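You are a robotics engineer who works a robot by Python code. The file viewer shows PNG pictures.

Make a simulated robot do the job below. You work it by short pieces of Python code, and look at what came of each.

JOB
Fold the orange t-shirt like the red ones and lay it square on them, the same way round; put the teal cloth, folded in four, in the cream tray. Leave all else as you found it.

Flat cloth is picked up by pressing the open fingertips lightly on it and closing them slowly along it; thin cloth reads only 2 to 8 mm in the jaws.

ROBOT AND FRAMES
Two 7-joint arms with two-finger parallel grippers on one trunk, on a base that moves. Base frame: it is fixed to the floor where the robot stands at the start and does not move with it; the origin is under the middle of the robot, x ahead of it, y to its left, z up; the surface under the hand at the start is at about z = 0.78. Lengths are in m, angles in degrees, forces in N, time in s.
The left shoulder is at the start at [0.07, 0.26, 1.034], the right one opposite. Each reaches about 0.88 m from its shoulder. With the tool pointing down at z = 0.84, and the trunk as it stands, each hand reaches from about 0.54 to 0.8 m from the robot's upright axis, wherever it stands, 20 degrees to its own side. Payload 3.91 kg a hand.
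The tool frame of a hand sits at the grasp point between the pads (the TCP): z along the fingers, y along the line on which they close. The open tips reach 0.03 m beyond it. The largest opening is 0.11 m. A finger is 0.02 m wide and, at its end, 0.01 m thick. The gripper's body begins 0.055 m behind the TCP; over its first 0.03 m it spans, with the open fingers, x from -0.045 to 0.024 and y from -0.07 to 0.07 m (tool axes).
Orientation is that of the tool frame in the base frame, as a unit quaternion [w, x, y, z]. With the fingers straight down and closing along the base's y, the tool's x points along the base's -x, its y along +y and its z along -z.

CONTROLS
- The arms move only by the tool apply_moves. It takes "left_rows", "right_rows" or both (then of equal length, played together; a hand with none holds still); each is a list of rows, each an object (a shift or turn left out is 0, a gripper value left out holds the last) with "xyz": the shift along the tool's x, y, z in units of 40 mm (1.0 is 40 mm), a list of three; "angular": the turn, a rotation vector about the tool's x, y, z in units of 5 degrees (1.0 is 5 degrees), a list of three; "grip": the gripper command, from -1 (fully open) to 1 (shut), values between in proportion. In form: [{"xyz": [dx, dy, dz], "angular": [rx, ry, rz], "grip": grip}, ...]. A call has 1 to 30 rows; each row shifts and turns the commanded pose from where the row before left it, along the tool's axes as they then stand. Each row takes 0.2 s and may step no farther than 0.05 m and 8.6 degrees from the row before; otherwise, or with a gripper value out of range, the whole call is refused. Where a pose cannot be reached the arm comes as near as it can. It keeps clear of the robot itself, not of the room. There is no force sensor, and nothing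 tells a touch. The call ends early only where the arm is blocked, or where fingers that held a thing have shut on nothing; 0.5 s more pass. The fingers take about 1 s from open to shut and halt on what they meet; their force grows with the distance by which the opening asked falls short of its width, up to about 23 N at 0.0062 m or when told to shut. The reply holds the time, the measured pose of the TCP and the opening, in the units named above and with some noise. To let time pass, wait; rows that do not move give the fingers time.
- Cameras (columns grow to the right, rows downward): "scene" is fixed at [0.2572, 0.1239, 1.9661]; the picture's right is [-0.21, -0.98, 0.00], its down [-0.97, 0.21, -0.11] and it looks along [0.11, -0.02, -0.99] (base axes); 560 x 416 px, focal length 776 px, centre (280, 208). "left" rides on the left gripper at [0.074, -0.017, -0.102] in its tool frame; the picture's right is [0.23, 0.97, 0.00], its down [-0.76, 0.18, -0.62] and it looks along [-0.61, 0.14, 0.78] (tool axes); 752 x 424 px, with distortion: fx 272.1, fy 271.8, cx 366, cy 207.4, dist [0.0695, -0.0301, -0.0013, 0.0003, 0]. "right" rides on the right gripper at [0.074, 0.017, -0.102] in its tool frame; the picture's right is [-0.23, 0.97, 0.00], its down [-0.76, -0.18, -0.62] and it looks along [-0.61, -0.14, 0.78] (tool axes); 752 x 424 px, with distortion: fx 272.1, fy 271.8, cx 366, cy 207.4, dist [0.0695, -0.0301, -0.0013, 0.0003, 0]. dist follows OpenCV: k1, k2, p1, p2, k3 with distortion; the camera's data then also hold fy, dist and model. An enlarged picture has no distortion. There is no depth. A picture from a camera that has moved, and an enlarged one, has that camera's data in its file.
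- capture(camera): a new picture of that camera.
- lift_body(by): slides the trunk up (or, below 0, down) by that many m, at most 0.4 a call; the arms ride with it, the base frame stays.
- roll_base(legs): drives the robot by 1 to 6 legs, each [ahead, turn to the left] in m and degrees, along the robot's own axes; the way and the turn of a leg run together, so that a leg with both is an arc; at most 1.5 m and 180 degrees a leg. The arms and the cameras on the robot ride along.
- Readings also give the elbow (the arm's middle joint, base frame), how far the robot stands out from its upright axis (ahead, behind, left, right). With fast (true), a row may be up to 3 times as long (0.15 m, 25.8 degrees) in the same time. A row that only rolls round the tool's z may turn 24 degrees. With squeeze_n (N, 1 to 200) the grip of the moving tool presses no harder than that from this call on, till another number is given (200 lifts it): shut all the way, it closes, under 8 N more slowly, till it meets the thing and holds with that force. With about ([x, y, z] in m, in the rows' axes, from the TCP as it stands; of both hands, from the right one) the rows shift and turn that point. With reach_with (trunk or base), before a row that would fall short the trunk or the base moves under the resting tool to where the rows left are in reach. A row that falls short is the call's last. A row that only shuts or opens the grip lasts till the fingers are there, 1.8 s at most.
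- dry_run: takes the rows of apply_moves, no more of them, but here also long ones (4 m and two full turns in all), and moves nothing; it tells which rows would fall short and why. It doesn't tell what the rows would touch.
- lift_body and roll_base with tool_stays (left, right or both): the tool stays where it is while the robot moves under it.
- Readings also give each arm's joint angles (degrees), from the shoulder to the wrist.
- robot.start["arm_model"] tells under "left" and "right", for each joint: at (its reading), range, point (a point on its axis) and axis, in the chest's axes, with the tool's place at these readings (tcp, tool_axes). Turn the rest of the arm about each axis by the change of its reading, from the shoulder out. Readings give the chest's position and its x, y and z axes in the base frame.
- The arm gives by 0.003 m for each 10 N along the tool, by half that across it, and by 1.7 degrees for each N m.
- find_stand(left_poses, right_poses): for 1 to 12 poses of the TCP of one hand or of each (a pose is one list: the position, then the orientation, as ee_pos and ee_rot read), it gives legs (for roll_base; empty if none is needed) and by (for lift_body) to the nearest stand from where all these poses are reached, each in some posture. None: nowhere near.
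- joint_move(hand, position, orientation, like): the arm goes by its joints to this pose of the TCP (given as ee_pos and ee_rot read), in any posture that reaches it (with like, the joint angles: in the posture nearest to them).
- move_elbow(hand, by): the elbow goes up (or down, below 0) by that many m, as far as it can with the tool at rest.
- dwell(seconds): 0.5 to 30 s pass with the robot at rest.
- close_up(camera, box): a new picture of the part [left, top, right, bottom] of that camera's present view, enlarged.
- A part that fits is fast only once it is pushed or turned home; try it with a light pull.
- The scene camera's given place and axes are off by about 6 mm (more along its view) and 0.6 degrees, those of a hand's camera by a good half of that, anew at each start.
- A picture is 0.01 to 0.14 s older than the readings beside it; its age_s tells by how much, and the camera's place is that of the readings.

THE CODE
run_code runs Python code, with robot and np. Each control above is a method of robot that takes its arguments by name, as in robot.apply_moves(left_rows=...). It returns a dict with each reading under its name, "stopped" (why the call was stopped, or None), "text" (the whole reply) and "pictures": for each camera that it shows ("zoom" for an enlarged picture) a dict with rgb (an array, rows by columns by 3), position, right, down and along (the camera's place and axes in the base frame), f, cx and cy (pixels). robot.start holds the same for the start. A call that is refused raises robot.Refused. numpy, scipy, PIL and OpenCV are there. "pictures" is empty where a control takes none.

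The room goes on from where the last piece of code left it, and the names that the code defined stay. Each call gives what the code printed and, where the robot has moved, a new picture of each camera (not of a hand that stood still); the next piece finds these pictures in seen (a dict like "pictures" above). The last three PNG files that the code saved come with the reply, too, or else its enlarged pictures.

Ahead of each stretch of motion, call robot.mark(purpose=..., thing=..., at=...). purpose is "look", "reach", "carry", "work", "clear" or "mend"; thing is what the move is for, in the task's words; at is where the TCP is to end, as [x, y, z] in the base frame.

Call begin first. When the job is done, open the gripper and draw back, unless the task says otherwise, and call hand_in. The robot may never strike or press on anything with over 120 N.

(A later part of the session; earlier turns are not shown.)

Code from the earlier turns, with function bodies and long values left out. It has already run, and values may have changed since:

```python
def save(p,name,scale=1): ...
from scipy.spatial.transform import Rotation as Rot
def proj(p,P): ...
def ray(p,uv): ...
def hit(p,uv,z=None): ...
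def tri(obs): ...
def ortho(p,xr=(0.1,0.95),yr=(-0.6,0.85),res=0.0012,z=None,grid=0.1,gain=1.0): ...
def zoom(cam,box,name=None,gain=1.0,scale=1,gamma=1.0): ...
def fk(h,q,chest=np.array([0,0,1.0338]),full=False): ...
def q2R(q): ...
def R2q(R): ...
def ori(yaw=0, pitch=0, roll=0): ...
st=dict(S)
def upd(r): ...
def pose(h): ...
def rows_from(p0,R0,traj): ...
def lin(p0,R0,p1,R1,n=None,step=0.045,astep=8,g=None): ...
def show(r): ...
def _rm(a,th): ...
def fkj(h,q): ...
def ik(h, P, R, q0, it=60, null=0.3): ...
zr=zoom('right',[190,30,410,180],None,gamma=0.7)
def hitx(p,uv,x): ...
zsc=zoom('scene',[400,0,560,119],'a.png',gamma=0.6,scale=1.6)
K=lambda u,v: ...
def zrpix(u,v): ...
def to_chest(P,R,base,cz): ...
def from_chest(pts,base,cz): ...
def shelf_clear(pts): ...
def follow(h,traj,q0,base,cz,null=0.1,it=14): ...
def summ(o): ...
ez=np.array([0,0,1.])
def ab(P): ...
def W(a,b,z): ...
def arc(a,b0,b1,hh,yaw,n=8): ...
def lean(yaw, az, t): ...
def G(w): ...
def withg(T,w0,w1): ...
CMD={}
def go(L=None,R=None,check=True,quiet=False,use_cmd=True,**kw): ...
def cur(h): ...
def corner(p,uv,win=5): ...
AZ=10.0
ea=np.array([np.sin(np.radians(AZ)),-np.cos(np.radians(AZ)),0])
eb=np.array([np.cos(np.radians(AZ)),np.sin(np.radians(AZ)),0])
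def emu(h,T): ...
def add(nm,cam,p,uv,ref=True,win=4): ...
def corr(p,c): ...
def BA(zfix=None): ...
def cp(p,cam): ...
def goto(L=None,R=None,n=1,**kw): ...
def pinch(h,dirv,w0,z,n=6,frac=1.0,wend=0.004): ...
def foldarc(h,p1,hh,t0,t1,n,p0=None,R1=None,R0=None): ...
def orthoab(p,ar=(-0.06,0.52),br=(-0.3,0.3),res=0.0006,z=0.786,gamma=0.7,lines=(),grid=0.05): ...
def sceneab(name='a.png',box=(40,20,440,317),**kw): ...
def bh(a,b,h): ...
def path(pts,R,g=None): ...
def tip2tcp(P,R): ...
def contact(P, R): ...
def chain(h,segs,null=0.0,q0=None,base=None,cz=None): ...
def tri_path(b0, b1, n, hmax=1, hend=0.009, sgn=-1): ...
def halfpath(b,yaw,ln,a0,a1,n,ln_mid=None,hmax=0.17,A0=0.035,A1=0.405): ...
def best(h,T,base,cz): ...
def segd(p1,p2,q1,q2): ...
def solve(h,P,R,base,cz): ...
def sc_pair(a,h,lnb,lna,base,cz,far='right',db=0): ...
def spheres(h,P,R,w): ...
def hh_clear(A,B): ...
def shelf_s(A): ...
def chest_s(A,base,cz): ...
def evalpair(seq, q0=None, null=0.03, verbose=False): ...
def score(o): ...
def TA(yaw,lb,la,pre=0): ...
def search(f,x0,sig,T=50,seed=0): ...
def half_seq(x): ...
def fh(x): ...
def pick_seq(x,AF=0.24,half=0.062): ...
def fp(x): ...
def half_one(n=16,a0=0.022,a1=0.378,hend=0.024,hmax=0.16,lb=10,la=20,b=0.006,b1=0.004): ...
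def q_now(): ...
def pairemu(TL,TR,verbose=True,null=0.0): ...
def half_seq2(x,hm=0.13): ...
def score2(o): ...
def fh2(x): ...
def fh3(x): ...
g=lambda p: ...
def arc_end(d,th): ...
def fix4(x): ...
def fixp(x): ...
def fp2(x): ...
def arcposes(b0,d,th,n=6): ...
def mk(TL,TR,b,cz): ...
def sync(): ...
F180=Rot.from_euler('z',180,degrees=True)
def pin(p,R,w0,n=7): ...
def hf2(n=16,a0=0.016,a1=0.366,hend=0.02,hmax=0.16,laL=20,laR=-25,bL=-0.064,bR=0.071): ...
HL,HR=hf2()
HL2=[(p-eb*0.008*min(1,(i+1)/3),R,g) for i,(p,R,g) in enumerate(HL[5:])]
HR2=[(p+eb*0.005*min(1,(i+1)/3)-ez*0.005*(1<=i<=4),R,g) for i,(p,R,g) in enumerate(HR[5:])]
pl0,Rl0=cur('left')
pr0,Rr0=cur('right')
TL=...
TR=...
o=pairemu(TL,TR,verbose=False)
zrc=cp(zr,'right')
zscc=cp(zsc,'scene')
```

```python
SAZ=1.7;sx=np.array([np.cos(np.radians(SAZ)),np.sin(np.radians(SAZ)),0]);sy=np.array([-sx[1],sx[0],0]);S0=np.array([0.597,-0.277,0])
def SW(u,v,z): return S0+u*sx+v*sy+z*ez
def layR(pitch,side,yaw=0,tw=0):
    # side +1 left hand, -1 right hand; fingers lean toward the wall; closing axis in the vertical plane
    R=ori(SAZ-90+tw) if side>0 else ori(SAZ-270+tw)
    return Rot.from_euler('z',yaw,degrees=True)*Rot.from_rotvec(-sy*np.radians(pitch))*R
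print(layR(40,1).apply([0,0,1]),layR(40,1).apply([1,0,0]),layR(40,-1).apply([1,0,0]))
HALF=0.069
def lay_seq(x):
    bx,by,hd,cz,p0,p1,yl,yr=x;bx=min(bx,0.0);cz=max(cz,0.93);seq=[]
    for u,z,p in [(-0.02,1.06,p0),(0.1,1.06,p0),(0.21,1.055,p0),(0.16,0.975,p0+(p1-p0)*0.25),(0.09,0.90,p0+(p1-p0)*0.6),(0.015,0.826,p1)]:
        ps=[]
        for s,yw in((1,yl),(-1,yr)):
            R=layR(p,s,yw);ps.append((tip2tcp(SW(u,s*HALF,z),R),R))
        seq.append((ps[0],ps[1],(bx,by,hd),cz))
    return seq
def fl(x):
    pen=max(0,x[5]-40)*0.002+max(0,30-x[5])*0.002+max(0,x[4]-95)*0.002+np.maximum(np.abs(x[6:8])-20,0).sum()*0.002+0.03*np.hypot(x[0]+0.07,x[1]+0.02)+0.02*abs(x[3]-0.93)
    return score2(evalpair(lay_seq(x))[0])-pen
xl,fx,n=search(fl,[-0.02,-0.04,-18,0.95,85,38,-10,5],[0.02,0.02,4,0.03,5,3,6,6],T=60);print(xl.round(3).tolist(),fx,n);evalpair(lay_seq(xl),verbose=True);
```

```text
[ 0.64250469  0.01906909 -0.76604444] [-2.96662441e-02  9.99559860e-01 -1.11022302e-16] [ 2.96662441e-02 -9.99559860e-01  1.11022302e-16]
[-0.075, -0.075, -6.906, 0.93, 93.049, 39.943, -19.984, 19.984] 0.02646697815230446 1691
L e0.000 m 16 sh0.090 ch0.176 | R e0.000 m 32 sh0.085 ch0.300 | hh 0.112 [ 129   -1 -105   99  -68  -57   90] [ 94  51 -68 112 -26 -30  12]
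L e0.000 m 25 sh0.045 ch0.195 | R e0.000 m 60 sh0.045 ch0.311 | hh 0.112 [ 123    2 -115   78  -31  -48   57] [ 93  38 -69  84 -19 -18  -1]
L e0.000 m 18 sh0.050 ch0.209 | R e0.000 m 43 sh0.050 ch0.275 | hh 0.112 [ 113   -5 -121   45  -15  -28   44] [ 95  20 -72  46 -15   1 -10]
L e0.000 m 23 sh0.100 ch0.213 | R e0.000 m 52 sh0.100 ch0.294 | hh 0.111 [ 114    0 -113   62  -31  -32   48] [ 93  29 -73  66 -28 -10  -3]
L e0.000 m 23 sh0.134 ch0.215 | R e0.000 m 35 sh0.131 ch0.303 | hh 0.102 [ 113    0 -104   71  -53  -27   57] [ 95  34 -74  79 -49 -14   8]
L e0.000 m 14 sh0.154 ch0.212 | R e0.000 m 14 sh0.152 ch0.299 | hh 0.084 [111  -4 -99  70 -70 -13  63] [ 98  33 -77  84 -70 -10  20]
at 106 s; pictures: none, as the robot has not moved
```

```python
BXY=(st['chest position'][0],st['chest position'][1]);HD0=31.72
AF=0.238;BC=0.007
def full_seq(x,fine=1,parts=False):
    yl,yr,ll,lr,mx,my,rm,pm,ex,ey,re,pe,hd1,p0,p1,ut=x
    def hands(C,rot,pitch,t):
        Rp=Rot.from_euler('z',rot,degrees=True)*Rot.from_rotvec(eb*np.radians(pitch));ps=[]
        for s,y,l in((-1,yl,ll),(1,yr,lr)):
            k=1-ut*t;R=lean(AZ+y*k,AZ+y*k,l)
            if s>0:R=R*F180
            R=Rp*R;ps.append((tip2tcp(C+Rp.apply(eb)*s*HALF,R),R))
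        return ps
    from scipy.interpolate import PchipInterpolator as PI
    K1=np.array([[*W(AF,BC,0.79),0,-6],[mx,my,0.93,rm,pm],[ex,ey,1.06,re,pe]]);f1=PI([0,0.5,1],K1)
    P1_=[hands(k[:3],k[3],k[4],t) for t in np.linspace(0,1,5*fine+1) for k in [f1(t)]]
    dh=hd1-HD0;B=np.array([*BXY,0]);C=B+Rot.from_euler('z',dh,degrees=True).apply(K1[2,:3]-B)
    ROT=SAZ-AZ-90
    K2=np.array([[*C,re+dh,pe],[*SW(-0.03,0,1.062),ROT,p0],[*SW(0.205,0,1.058),ROT,p0]])
    if K2[0,0]>K2[1,0]-0.02:K2[1,:3]=(K2[0,:3]+K2[2,:3])/2
    f2=PI([0,0.4,1],K2)
    P2_=[hands(k[:3],k[3],k[4],1) for t in np.linspace(0,1,3*fine+1) for k in [f2(t)]]
    P3_=[hands(SW(u,0,z),ROT,p,1) for u,z,p in [(0.16,0.975,p0+(p1-p0)*0.25),(0.09,0.90,p0+(p1-p0)*0.6),(0.015,0.826,p1)]]
    if parts:return P1_,P2_,P3_,hands
    return [(a,b,(*BXY,HD0),0.93) for a,b in P1_]+[(a,b,(*BXY,hd1),0.93) for a,b in P2_+P3_]
def ff(x):
    pen=np.maximum(np.abs(x[0:2])-15,0).sum()*0.001+np.maximum(np.abs(x[2:4])-22,0).sum()*0.002+max(0,x[14]-40)*0.002+max(0,33-x[14])*0.002+max(0,x[13]-92)*0.002+max(0,x[15]-1)+max(0,-x[15])+max(0,x[11]-90)*0.002
    return score2(evalpair(full_seq(x))[0])-pen
x0=[-15,-10,22,-5,0.49,0.19,-25,25,0.50,0.2,-52,70,-12,88,38,0.8]
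sigf=[5,5,5,5,0.02,0.02,6,6,0.02,0.03,6,6,3,4,3,0.15]
xf,fx,n=search(ff,x0,sigf,T=110);print(xf.round(3).tolist(),fx,n);evalpair(full_seq(xf),verbose=True);
```

```text
[-14.994, 12.44, 21.901, 0.046, 0.53, 0.217, -55.721, 46.155, 0.515, 0.257, -59.246, 81.966, -11.382, 91.938, 39.986, 0.977] 0.025247969403751305 1595
L e0.000 m 14 sh0.243 ch0.199 | R e0.000 m 12 sh0.096 ch0.210 | hh 0.076 [113  -8 -93  91 -68   3 158] [ 122    6 -135   68  -72   43  -27]
L e0.000 m 15 sh0.193 ch0.176 | R e0.000 m 16 sh0.065 ch0.250 | hh 0.075 [ 124   -7 -101   84  -69   12  117] [ 124   25 -114   81  -68   26   12]
L e0.000 m 22 sh0.170 ch0.175 | R e0.000 m 18 sh0.067 ch0.264 | hh 0.075 [ 129   -1 -106   90  -62    2   95] [ 126   32 -105   99  -66    1   46]
L e0.000 m 23 sh0.157 ch0.176 | R e0.000 m 20 sh0.069 ch0.250 | hh 0.075 [ 134    3 -107   98  -61  -14   92] [ 128   33 -103  108  -64  -16   60]
L e0.000 m 23 sh0.156 ch0.176 | R e0.000 m 21 sh0.072 ch0.234 | hh 0.075 [ 136    5 -109  104  -61  -28   92] [ 130   31 -102  113  -63  -32   67]
L e0.000 m 21 sh0.163 ch0.177 | R e0.000 m 21 sh0.067 ch0.221 | hh 0.075 [ 139    7 -109  108  -63  -40   94] [ 131   30 -101  115  -63  -44   73]
L e0.000 m 21 sh0.089 ch0.179 | R e0.000 m 20 sh0.102 ch0.222 | hh 0.075 [ 138    7 -108  108  -63  -41   93] [ 131   30 -101  115  -64  -44   73]
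L e0.000 m 15 sh0.097 ch0.158 | R e0.000 m 29 sh0.100 ch0.266 | hh 0.075 [ 135   -6 -111   97  -69  -49   98] [120  45 -99 115 -31 -50  36]
L e0.000 m 21 sh0.049 ch0.176 | R e0.000 m 44 sh0.051 ch0.299 | hh 0.075 [ 129   -2 -114   86  -50  -50   76] [113  39 -98 100 -20 -44  24]
L e0.000 m 17 sh0.044 ch0.203 | R e0.000 m 38 sh0.045 ch0.256 | hh 0.075 [ 115   -6 -125   44  -19  -26   49] [105  15 -99  48  -9 -18  14]
L e0.000 m 22 sh0.100 ch0.210 | R e0.000 m 46 sh0.098 ch0.273 | hh 0.075 [ 115   -1 -116   60  -32  -31   55] [105  23 -97  66 -23 -25  19]
L e0.000 m 24 sh0.138 ch0.218 | R e0.000 m 37 sh0.134 ch0.281 | hh 0.075 [ 112    1 -104   71  -50  -28   67] [105  27 -93  78 -47 -24  31]
L e0.000 m 21 sh0.155 ch0.226 | R e0.000 m 17 sh0.156 ch0.281 | hh 0.075 [108   2 -96  76 -63 -18  78] [106  27 -92  82 -67 -13  40]
at 106 s; pictures: none, as the robot has not moved
```

```python
YL,YR,LL,LR=-12,8,21,0
Rt=Rot.from_rotvec(eb*np.radians(-6))
RLp=Rt*lean(AZ+YL,AZ+YL,LL);RRp=Rt*lean(AZ+YR,AZ+YR,LR)*F180
pl_=tip2tcp(W(0.246,-0.058,0.832),RLp);pr_=tip2tcp(W(0.241,0.076,0.832),RRp)
TL=lin(*cur('left'),pl_,RLp,n=7,g=G(0.044));TR=lin(*cur('right'),pr_,RRp,n=7,g=G(0.044))
TL=[(p+ez*0.012*np.sin(np.pi*(i+1)/7),R,g) for i,(p,R,g) in enumerate(TL)];TR=[(p+ez*0.012*np.sin(np.pi*(i+1)/7),R,g) for i,(p,R,g) in enumerate(TR)]
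o=pairemu(TL,TR)
if o[:,[2,6]].min()>0.025:
    robot.mark(purpose='reach',thing='folded orange t-shirt, corners of its fold',at=pl_.tolist())
    r=go(TL,TR)
    zl=zoom('left',[140,20,540,260],'a.png',gamma=0.6);zr2=zoom('right',[240,40,640,280],'b.png',gamma=0.6)
    zs_=zoom('scene',[180,50,400,230])
    save(np.hstack([orthoab(cp(z,c),ar=(0.2,0.46 if c=='scene' else 0.3),br=(-0.11,0.12),res=0.0004,z=0.795,grid=0.02,gamma=0.6) for z,c in((zl,'left'),(zr2,'right'),(zs_,'scene'))]),'c.png')
```

```text
L e0.000 m 15 sh0.252 ch0.177 | R e0.000 m 26 sh0.099 ch0.320 | hh 0.098 [113  -8 -87  97 -54  -5 155] [ 132   58 -116  110  -58   14  -35]
L e0.000 m 15 sh0.243 ch0.181 | R e0.000 m 22 sh0.085 ch0.309 | hh 0.088 [114  -8 -87  95 -57  -2 156] [ 132   50 -117  106  -62   16  -29]
L e0.000 m 14 sh0.235 ch0.187 | R e0.000 m 18 sh0.074 ch0.288 | hh 0.080 [116  -8 -88  93 -60   1 158] [ 131   41 -117  101  -66   20  -26]
L e0.000 m 14 sh0.228 ch0.187 | R e0.000 m 15 sh0.066 ch0.265 | hh 0.076 [117  -9 -88  91 -62   4 158] [ 130   33 -119   94  -69   24  -24]
L e0.000 m 13 sh0.221 ch0.184 | R e0.000 m 11 sh0.064 ch0.243 | hh 0.078 [118  -9 -90  89 -65   7 159] [ 128   25 -121   85  -73   29  -24]
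L e0.000 m 13 sh0.215 ch0.182 | R e0.000 m  6 sh0.066 ch0.222 | hh 0.071 [119 -10 -91  87 -67   9 159] [ 126   16 -124   75  -78   36  -26]
L e0.000 m 12 sh0.210 ch0.179 | R e0.000 m  1 sh0.074 ch0.204 | hh 0.059 [119 -11 -93  84 -69  11 159] [ 124    5 -132   60  -83   45  -33]
min: err 0.000 margin 1 shelf 0.064 chest 0.177 hh 0.059
left pos [0.4202 0.105  0.8598] err mm [-0.1  1.1  0.2] deg 0.2 w 0.0443
right pos [0.5615 0.1327 0.8624] err mm [-0.7  0.8  0.6] deg 0.2 w 0.0443
   left q [118.6, -10.5, -91.7, 85.5, -70.0, 10.2, 159.3] elb [0.177, 0.322, 1.103]
   right q [126.3, 3.7, -137.6, 64.1, -75.1, 49.7, -27.5] elb [0.397, -0.041, 1.135]
   base [-0.0753, -0.0191, 31.8] chest [-0.0723, -0.0205, 0.9287] t 108.5
at 108 s; pictures: scene, right, left, a.png, b.png, c.png
```

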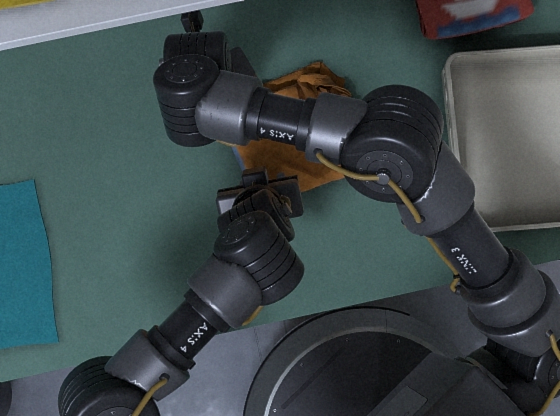

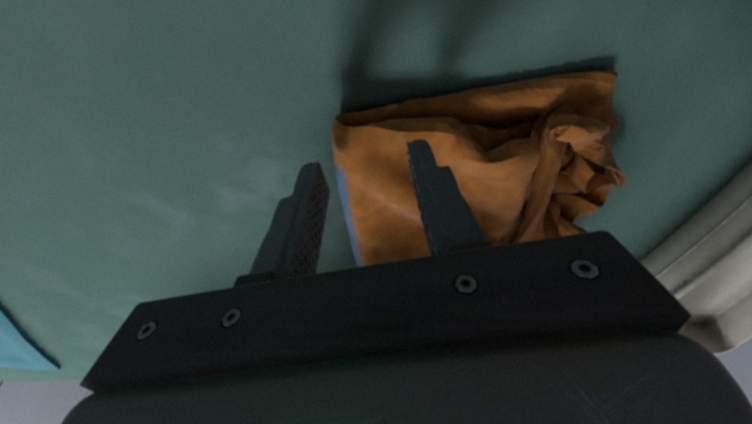

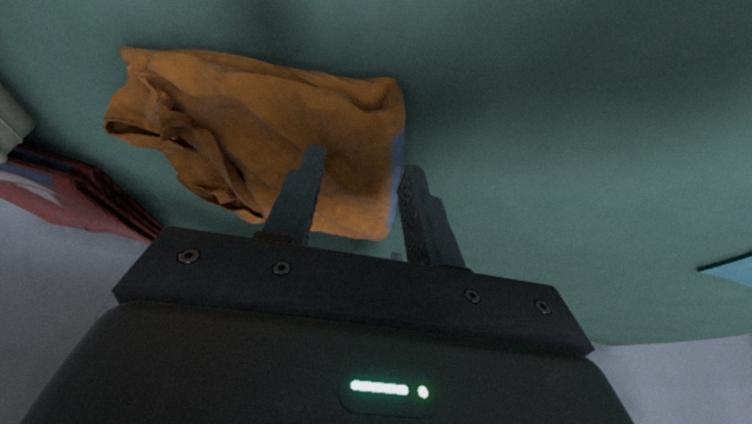

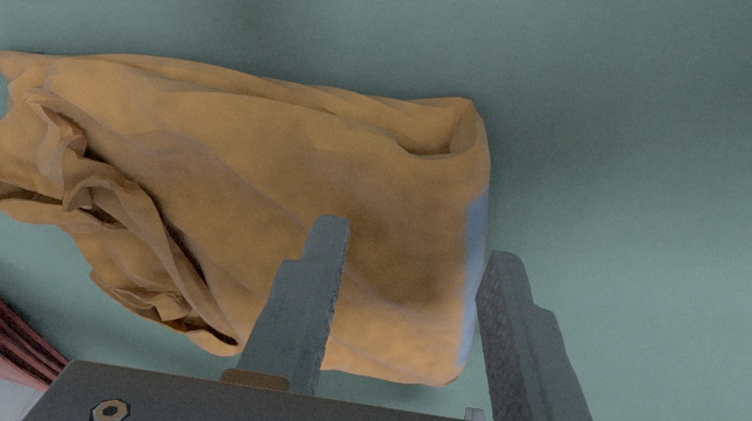

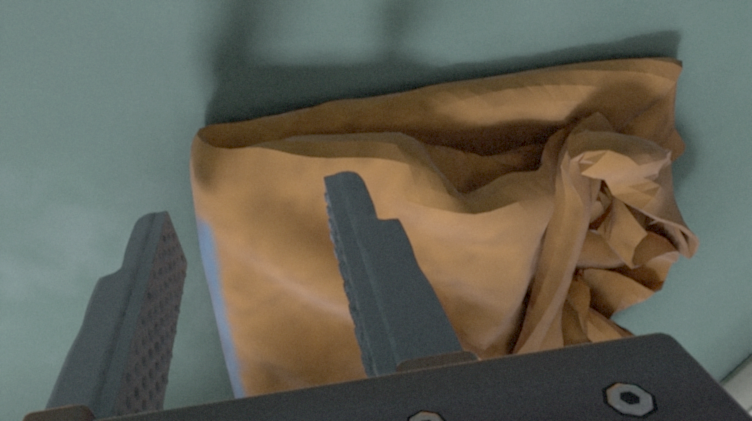

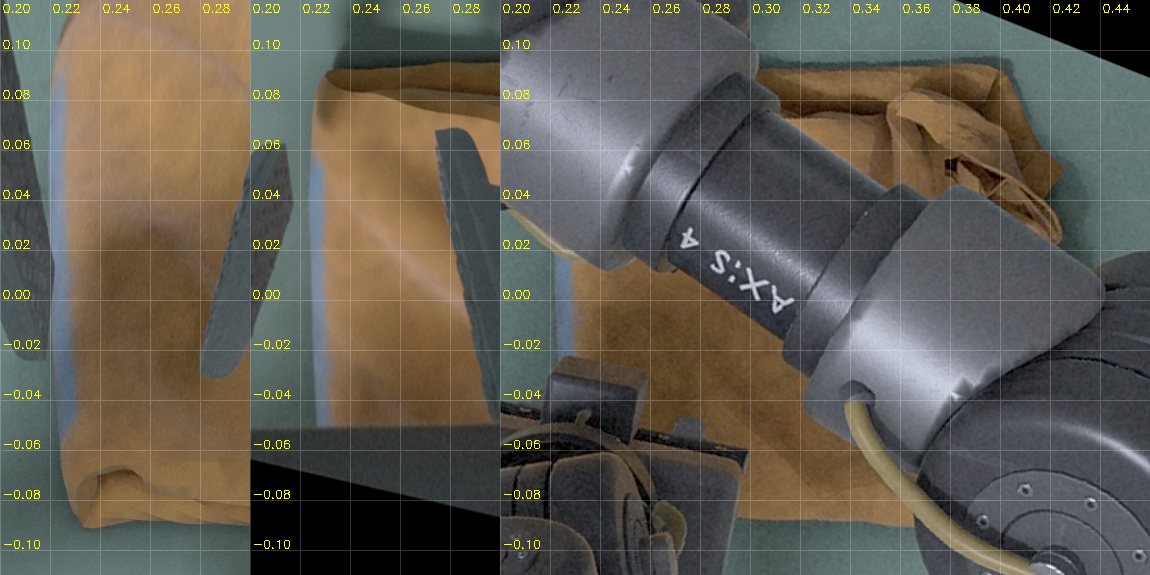

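```python
pl_=tip2tcp(W(0.241,-0.058,0.7885),RLp);pr_=tip2tcp(W(0.241,0.074,0.7855),RRp)
TL=[(pl_+ez*d,RLp,G(0.044)) for d in (0.022,0.008,0.002,0)];TR=[(pr_+ez*d,RRp,G(0.044)) for d in (0.024,0.008,0.002,0)]
robot.mark(purpose='work',thing='folded orange t-shirt: pinch its fold',at=pl_.tolist())
r=go(TL,TR,quiet=True)
zl=zoom('left',[240,60,520,240],'a.png',gamma=0.6);zr2=zoom('right',[240,70,520,250],'b.png',gamma=0.6)
```

```text
left pos [0.4192 0.1094 0.8173] err mm [-0.3  0.6  1.2] deg 0.3 w 0.0445
right pos [0.559  0.1324 0.8167] err mm [-1.2  0.8  1.4] deg 0.1 w 0.0445
at 111 s; pictures: scene, right, left, a.png, b.png
```

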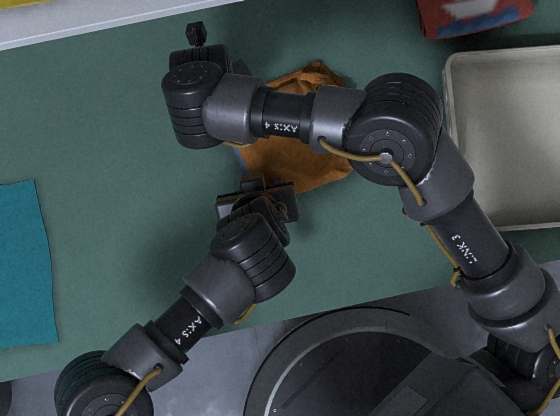

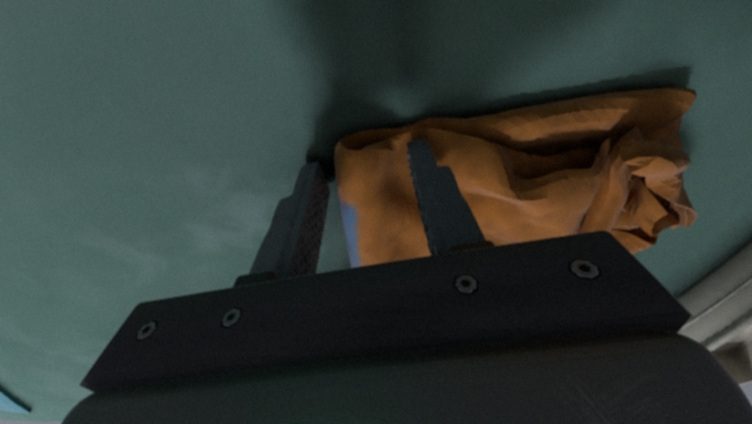

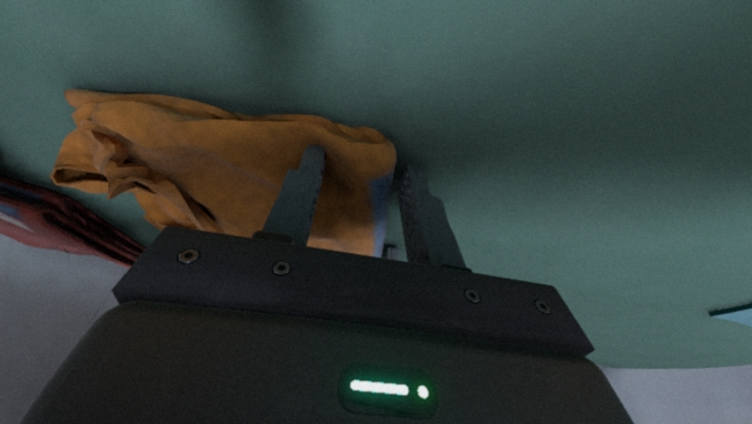

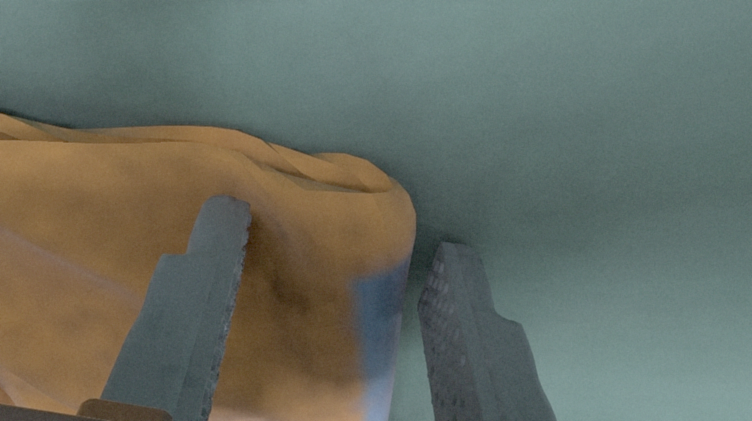

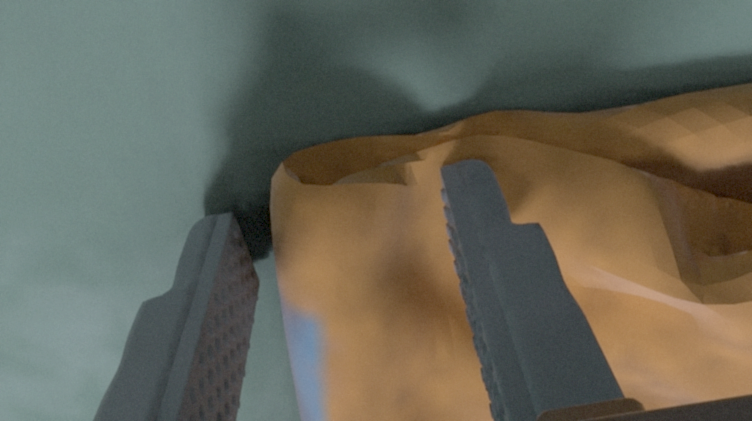

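```python
def cdir(R,toward):
    y=R.apply([0,1,0]);y[2]=0;y/=np.linalg.norm(y);return y if y@toward>0 else -y
TL=pinch('left',cdir(RLp,ea),0.044,pl_[2]-0.0005,n=8,frac=0.9,wend=0.008);TR=pinch('right',cdir(RRp,ea),0.044,pr_[2]-0.0003,n=8,frac=0.9,wend=0.008)
r=go(TL,TR,quiet=True)
zl=zoom('left',[240,60,520,240],'a.png',gamma=0.6);zr2=zoom('right',[240,70,520,250],'b.png',gamma=0.6)
```

```text
left pos [0.4184 0.0958 0.8184] err mm [-0.5  3.2  2.8] deg 0.6 w 0.0082
right pos [0.5629 0.1176 0.8176] err mm [-2.3  1.4  2.6] deg 0.2 w 0.0084
at 118 s; pictures: scene, right, left, a.png, b.png
```

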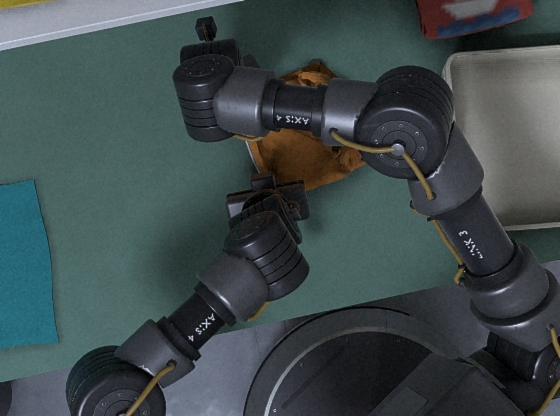

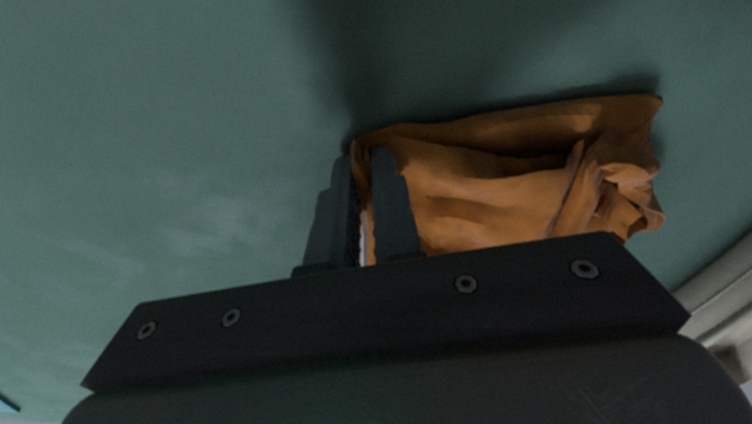

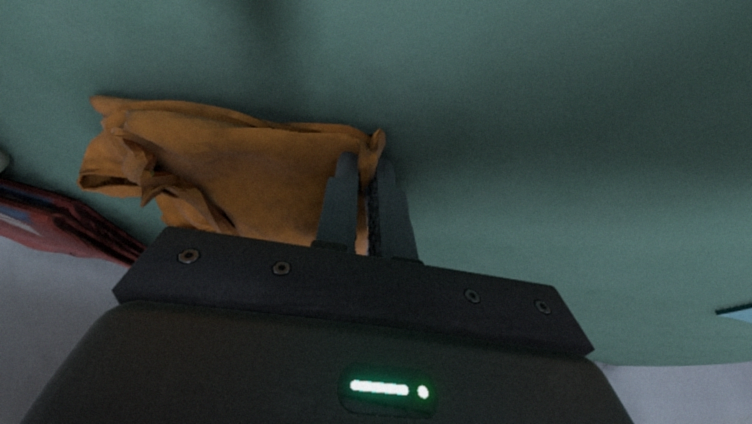

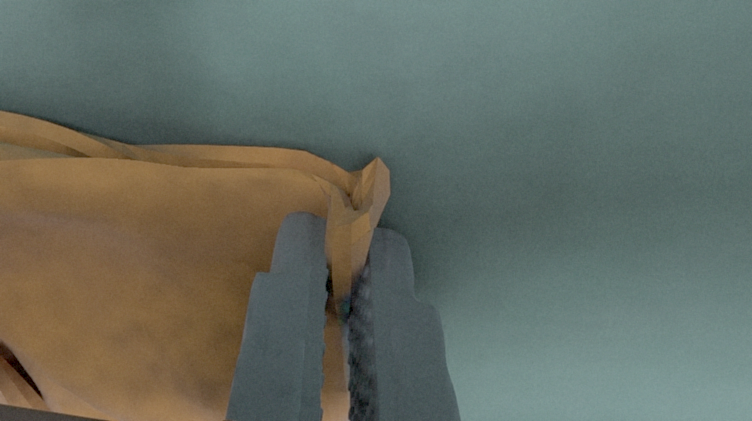

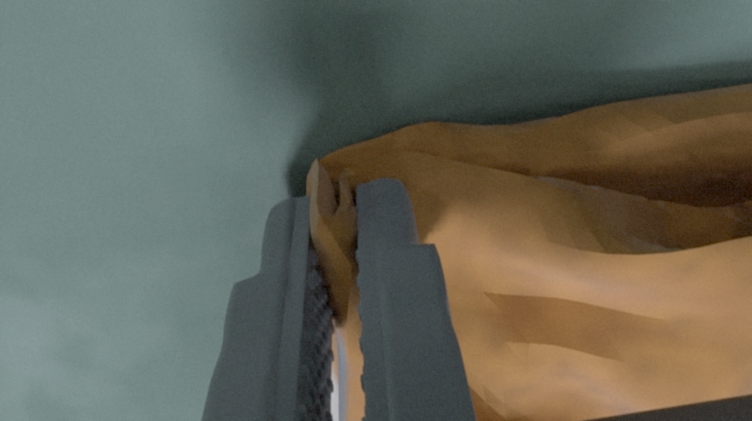

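```python
from scipy.interpolate import PchipInterpolator as PI
def tip(h): p,R=cur(h);return p+0.03*R.apply([0,0,1])
tL,tR=tip('left'),tip('right');print(ab(tL),ab(tR),np.linalg.norm(tL-tR))
C0=(tL+tR)/2;dL=tL-C0;dR=tR-C0;HALF=np.linalg.norm(tL-tR)/2+0.001
def hands(C,rot,pitch,t,half=None,ll=None,lr=None):
    half=HALF if half is None else half
    Rz=Rot.from_euler('z',rot,degrees=True);Rp=Rz*Rot.from_rotvec(eb*np.radians(pitch));ps=[]
    for s,y,l,d in((-1,YL,LL if ll is None else ll,dL),(1,YR,LR if lr is None else lr,dR)):
        k=1-t;R=lean(AZ+y*k,AZ+y*k,l)
        if s>0:R=R*F180
        R=Rp*R;ps.append((tip2tcp(np.array(C)+Rz.apply(d*k+eb*s*half*t),R),R,None))
    return ps
K1=np.array([[*C0,0,-6],[0.495,0.135,0.85,-10,3],[0.505,0.185,0.94,-34,32],[0.50,0.225,1.015,-50,62],[0.495,0.235,1.06,-57,82]]);f1=PI([0,0.2,0.47,0.76,1],K1)
PP=[hands(k[:3],k[3],k[4],min(1,t*1.5)) for t in np.linspace(0,1,19)[1:] for k in [f1(t)]]
TL=[p[0] for p in PP];TR=[p[1] for p in PP]
o=pairemu(TL,TR)
rows=rows_from(*cur('right'),TR);print(max(np.linalg.norm(r_['angular'])*5 for r_ in rows),max(np.linalg.norm(r_['xyz'])*0.04 for r_ in rows))
if o[:,[2,6]].min()>0.025 and o[:,[0,4]].max()<0.002:
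    robot.mark(purpose='carry',thing='folded orange t-shirt',at=TL[-1][0].tolist())
    r=go(TL,TR)
```

```text
(0.2568, -0.0614) (0.257, 0.0763) 0.13768131209660658
L e0.000 m 11 sh0.227 ch0.184 | R e0.000 m 11 sh0.086 ch0.213 | hh 0.073 [117 -12 -94  86 -69   8 159] [ 124    9 -133   69  -73   43  -21]
L e0.000 m 12 sh0.215 ch0.179 | R e0.000 m 10 sh0.076 ch0.212 | hh 0.073 [119 -11 -94  85 -70  11 155] [ 125   10 -132   68  -74   44  -19]
L e0.000 m 12 sh0.205 ch0.173 | R e0.000 m 10 sh0.063 ch0.212 | hh 0.074 [122 -11 -95  84 -72  14 151] [ 126   11 -130   68  -74   44  -16]
L e0.000 m 11 sh0.196 ch0.167 | R e0.000 m 10 sh0.050 ch0.215 | hh 0.074 [125 -11 -95  83 -73  16 146] [ 127   13 -127   68  -74   44  -11]
L e0.000 m 10 sh0.189 ch0.160 | R e0.000 m 11 sh0.036 ch0.222 | hh 0.074 [128 -11 -97  81 -74  18 139] [ 128   17 -122   70  -73   41   -4]
L e0.000 m  9 sh0.185 ch0.154 | R e0.000 m 12 sh0.022 ch0.233 | hh 0.074 [131 -12 -99  80 -75  18 132] [ 128   22 -116   75  -72   36    5]
L e0.000 m  9 sh0.182 ch0.149 | R e0.000 m 15 sh0.015 ch0.245 | hh 0.074 [ 134  -11 -101   81  -75   17  126] [ 129   27 -111   80  -69   29   15]
L e0.000 m 10 sh0.175 ch0.147 | R e0.000 m 17 sh0.016 ch0.255 | hh 0.074 [ 136  -11 -103   83  -74   14  121] [ 129   31 -107   86  -67   22   24]
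L e0.000 m 10 sh0.171 ch0.146 | R e0.000 m 19 sh0.024 ch0.262 | hh 0.074 [ 138  -10 -104   86  -74   10  119] [ 129   33 -104   92  -65   16   32]
L e0.000 m 11 sh0.168 ch0.146 | R e0.000 m 21 sh0.037 ch0.267 | hh 0.075 [ 140   -8 -105   89  -73    5  117] [ 130   35 -102   97  -63    9   39]
L e0.000 m 12 sh0.168 ch0.147 | R e0.000 m 23 sh0.050 ch0.267 | hh 0.075 [ 142   -7 -106   93  -72    0  116] [ 130   36 -101  101  -61    2   46]
L e0.000 m 13 sh0.169 ch0.148 | R e0.000 m 23 sh0.053 ch0.257 | hh 0.075 [ 143   -5 -107   97  -71   -5  115] [ 131   37 -100  106  -61   -5   52]
L e0.000 m 14 sh0.171 ch0.149 | R e0.000 m 24 sh0.059 ch0.248 | hh 0.075 [ 144   -4 -108  100  -70  -11  113] [131  37 -99 109 -60 -12  56]
L e0.000 m 15 sh0.174 ch0.151 | R e0.000 m 24 sh0.062 ch0.240 | hh 0.075 [ 145   -3 -109  103  -69  -16  112] [132  37 -99 113 -60 -19  60]
L e0.000 m 16 sh0.177 ch0.152 | R e0.000 m 24 sh0.065 ch0.231 | hh 0.075 [ 146   -2 -110  106  -68  -21  111] [132  37 -99 115 -60 -25  64]
L e0.000 m 16 sh0.181 ch0.153 | R e0.000 m 23 sh0.069 ch0.222 | hh 0.075 [ 146   -1 -111  108  -68  -26  110] [ 133   36 -100  118  -61  -31   67]
L e0.000 m 17 sh0.183 ch0.154 | R e0.000 m 22 sh0.074 ch0.215 | hh 0.075 [ 146   -1 -112  110  -67  -31  109] [ 133   35 -100  120  -62  -37   71]
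L e0.000 m 17 sh0.181 ch0.154 | R e0.000 m 21 sh0.079 ch0.209 | hh 0.075 [ 147   -1 -114  111  -67  -36  109] [ 133   34 -101  121  -63  -42   74]
min: err 0.000 margin 9 shelf 0.015 chest 0.146 hh 0.073
9.128804653554164 0.01888201416960096
at 118 s; pictures: none, as the robot has not moved
```

```python
K1=np.array([[*C0,0,-6],[0.483,0.14,0.845,-12,6],[0.485,0.20,0.93,-37,38],[0.488,0.235,1.01,-52,65],[0.49,0.24,1.06,-57,82]]);f1=PI([0,0.2,0.48,0.77,1],K1)
PP=[hands(k[:3],k[3],k[4],min(1,t*1.5)) for t in np.linspace(0,1,22)[1:] for k in [f1(t)]]
TL=[p[0] for p in PP];TR=[p[1] for p in PP]
o=pairemu(TL,TR,verbose=False);print(o[:,6].round(3),o[:,1].round())
mx=max(np.linalg.norm(r_['angular'])*5 for h,T in(('left',TL),('right',TR)) for r_ in rows_from(*cur(h),T));print(mx)
if o[:,[2,6]].min()>0.028 and o[:,[0,4]].max()<0.002 and mx<8.6:
    robot.mark(purpose='carry',thing='folded orange t-shirt',at=TL[-1][0].tolist())
    r=go(TL,TR)
```

```text
min: err 0.000 margin 8 shelf 0.043 chest 0.151 hh 0.073
[0.088 0.08  0.073 0.065 0.056 0.048 0.043 0.044 0.05  0.059 0.069 0.073
 0.074 0.075 0.076 0.077 0.078 0.08  0.081 0.082 0.083] [11. 12. 12. 11. 10.  9.  8.  8.  9.  9.  9. 10. 11. 11. 12. 13. 13. 14.
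 14. 15. 15.]
7.995955998011701
left pos [0.4148 0.2805 1.0641] err mm [0.  0.5 0.2] deg 0.3 w 0.0073
right pos [0.5151 0.1698 1.0645] err mm [-0.8  1.1  0.3] deg 0.3 w 0.0071
   left q [149.1, -0.3, -116.3, 113.5, -64.7, -35.5, 110.6] elb [0.042, 0.32, 1.247]
   right q [134.0, 31.9, -101.5, 121.2, -63.7, -42.2, 76.1] elb [0.425, -0.224, 1.159]
   base [-0.0753, -0.0191, 31.8] chest [-0.0722, -0.0205, 0.9292] t 122.8
at 123 s; pictures: scene, right, left
```

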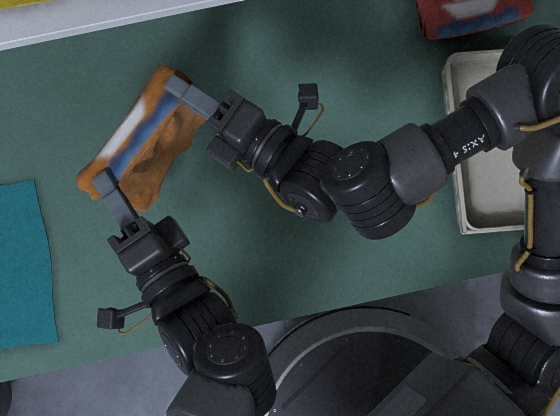

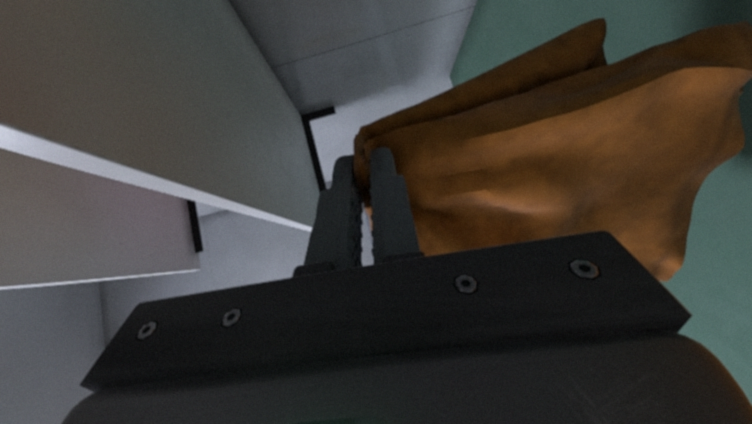

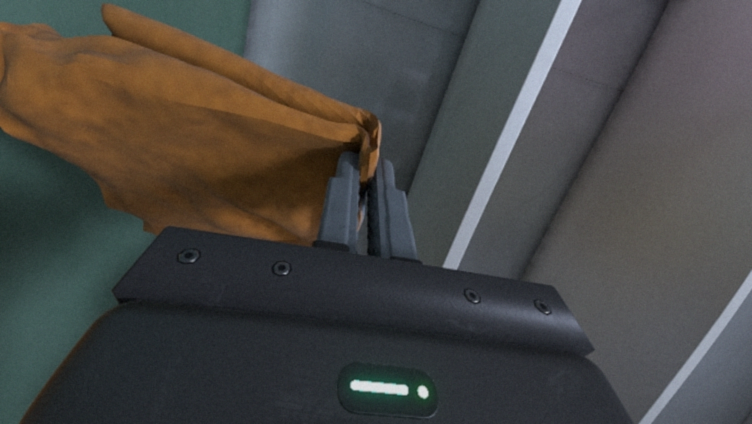

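```python
P5=dict(seen)
z5=zoom('scene',[60,50,240,225],'a.png',gamma=0.6,scale=2)
L5=cp(P5['left'],'left');R5=cp(P5['right'],'right')
# vertical plane of the hanging cloth
Rz=Rot.from_euler('z',-57,degrees=True);nrm=Rz.apply(-ea);Cc=(tip('left')+tip('right'))/2;lat=Rz.apply(eb)
def hitlat(p,uv,s):
    d=ray(p,uv);o=np.array(p['position']);t=(s-(o-Cc)@lat)/(d@lat);X=o+t*d;return np.array([(X-Cc)@nrm,s,X[2]-Cc[2]]).round(3)
print('right cam shoulder',hitlat(R5,(603,18),0.087),'hem edge at border',hitlat(R5,(750,30),0.08),'top',hitlat(R5,(358,128),0.087))
print('left cam shoulder',hitlat(L5,(103,5),-0.087),'hem at border',hitlat(L5,(2,25),-0.08),'top',hitlat(L5,(378,113),-0.087))
print('left cam far hem corner',hitlat(L5,(146,230),0.07),hitlat(L5,(105,203),0.05),' right cam near hem corner',hitlat(R5,(675,280),-0.07),hitlat(R5,(685,258),-0.06))
print('shelf edge',hitx(R5,(5,140),0.567),hitx(R5,(200,200),0.567),hitx(L5,(570,5),0.567),hitx(L5,(455,265),0.567))
print('bracket',hitx(R5,(333,108),0.885),hitx(R5,(305,118),0.885))
a=np.clip(255*(P5['left']['rgb']/255.)**0.6,0,255).astype(np.uint8);save(np.rot90(a,1).copy(),'b.png',1.3)
a=np.clip(255*(P5['right']['rgb']/255.)**0.6,0,255).astype(np.uint8);save(np.rot90(a,-1).copy(),'c.png',1.3)
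```

```text
right cam shoulder [ 0.067  0.087 -0.176] hem edge at border [ 0.008  0.08  -0.212] top [ 0.007  0.087 -0.004]
left cam shoulder [ 0.042 -0.087 -0.161] hem at border [ 0.012 -0.08  -0.201] top [ 0.031 -0.087  0.   ]
left cam far hem corner [-0.027  0.07  -0.167] [-0.02   0.05  -0.195]  right cam near hem corner [-0.031 -0.07  -0.192] [-0.023 -0.06  -0.203]
shelf edge [0.567      0.13811546 1.18489968] [0.567      0.25531419 1.19082163] [0.567      0.46168611 1.19084697] [0.567      0.20347903 1.19424395]
bracket [0.885      0.72076102 1.09657369] [0.885      0.73021996 1.17700881]
at 126 s; pictures: a.png, b.png, c.png
```

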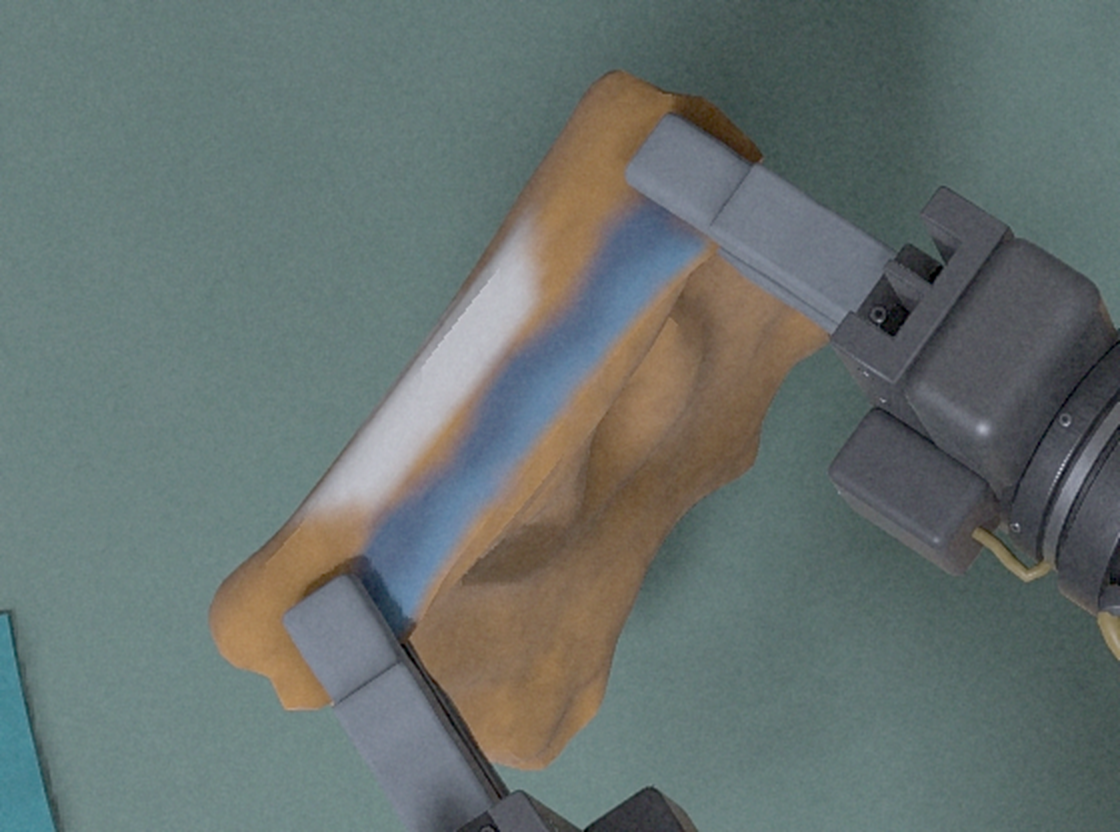

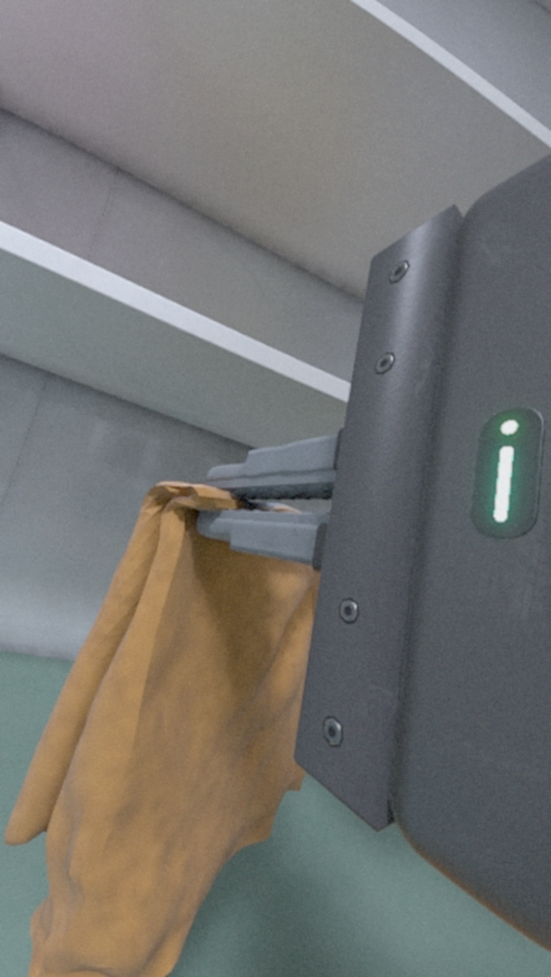

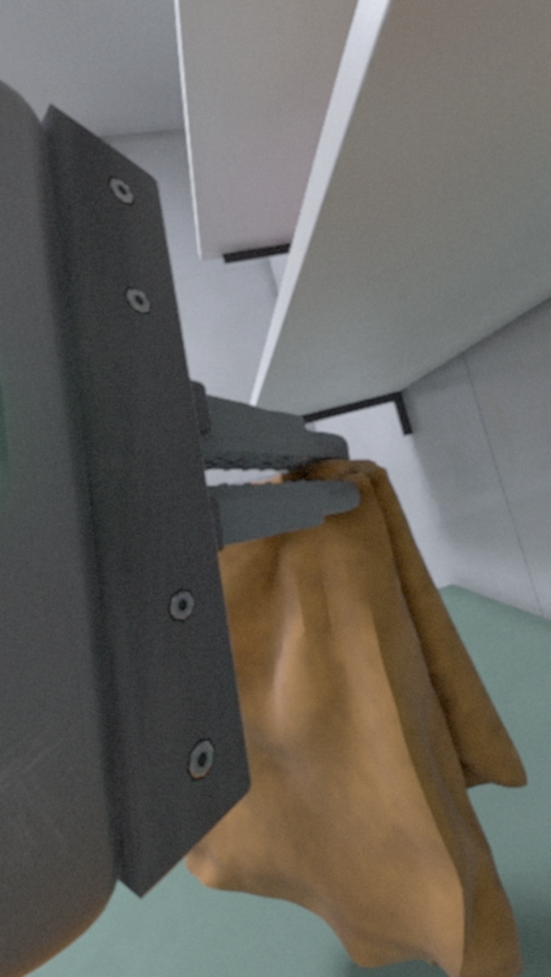

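```python
robot.mark(purpose='carry',thing='folded orange t-shirt',at=[0.52,-0.14,1.064])
r=upd(robot.roll_base(legs=[[0,-41]]));show(r);CMD.clear();sync()
P6={c:robot.capture(camera=c)['pictures'][c] for c in('left','right')}
a=np.clip(255*(P6['left']['rgb']/255.)**0.6,0,255).astype(np.uint8);b_=np.clip(255*(P6['right']['rgb']/255.)**0.6,0,255).astype(np.uint8)
save(np.hstack([np.rot90(a,1),np.rot90(b_,-1)]),'b.png',1.2)
```

```text
None | t 128.9
left [0.4942, -0.1037, 1.0641] [0.545, 0.599, 0.454, 0.372] w 0.0073 q [148.9, -0.1, -116.2, 113.6, -64.6, -35.6, 110.6] elb [0.235, 0.168, 1.246]
right [0.4991, -0.2529, 1.0647] [-0.474, 0.549, -0.519, 0.451] w 0.0071 q [133.9, 31.9, -101.4, 121.3, -63.9, -42.2, 76.2] elb [0.177, -0.497, 1.159]
base [-0.0723, -0.0239, -8.3] chest [-0.0723, -0.0203, 0.9292]
at 130 s; pictures: scene, right, left, b.png
```

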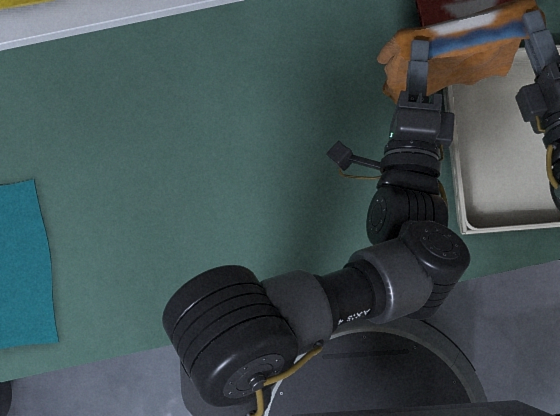

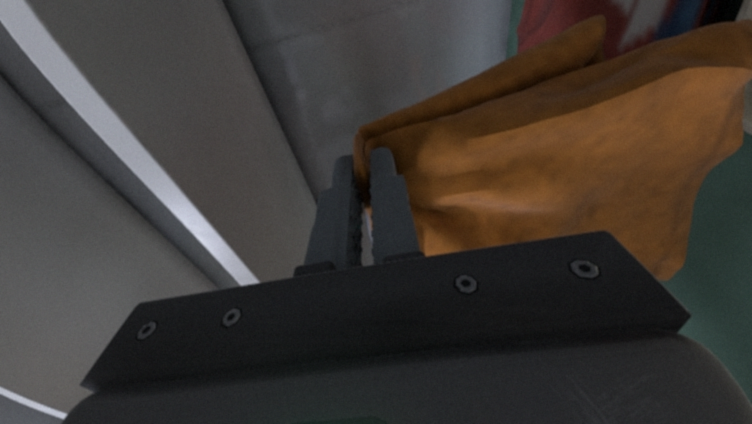

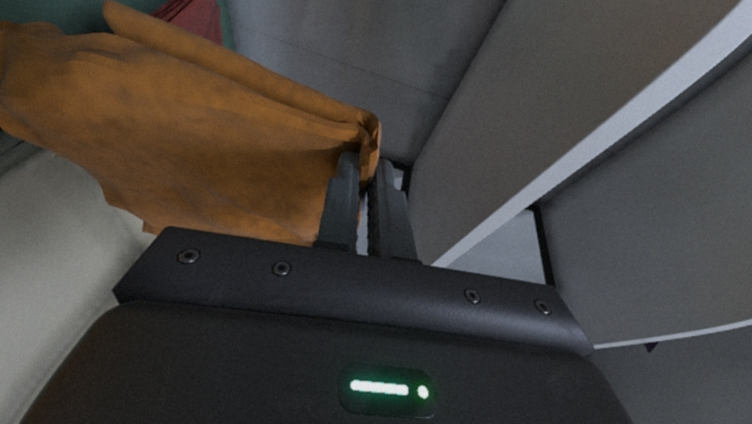

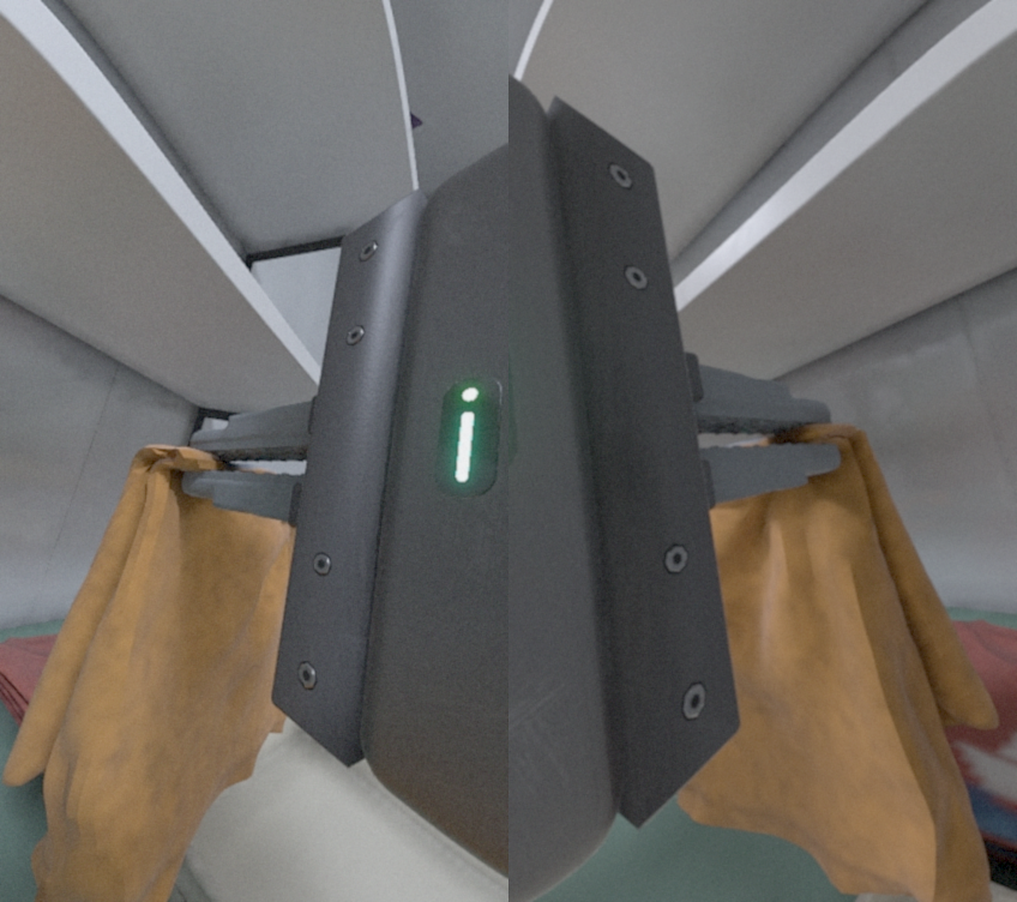

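```python
zA=zoom('left',[130,0,290,90],'a.png',gamma=0.55);zB=zoom('right',[480,0,700,124],'b.png',gamma=0.55)
zC=zoom('scene',[350,0,560,156],'c.png',gamma=0.6,scale=1.8)
```

```text
at 131 s; pictures: a.png, b.png, c.png
```

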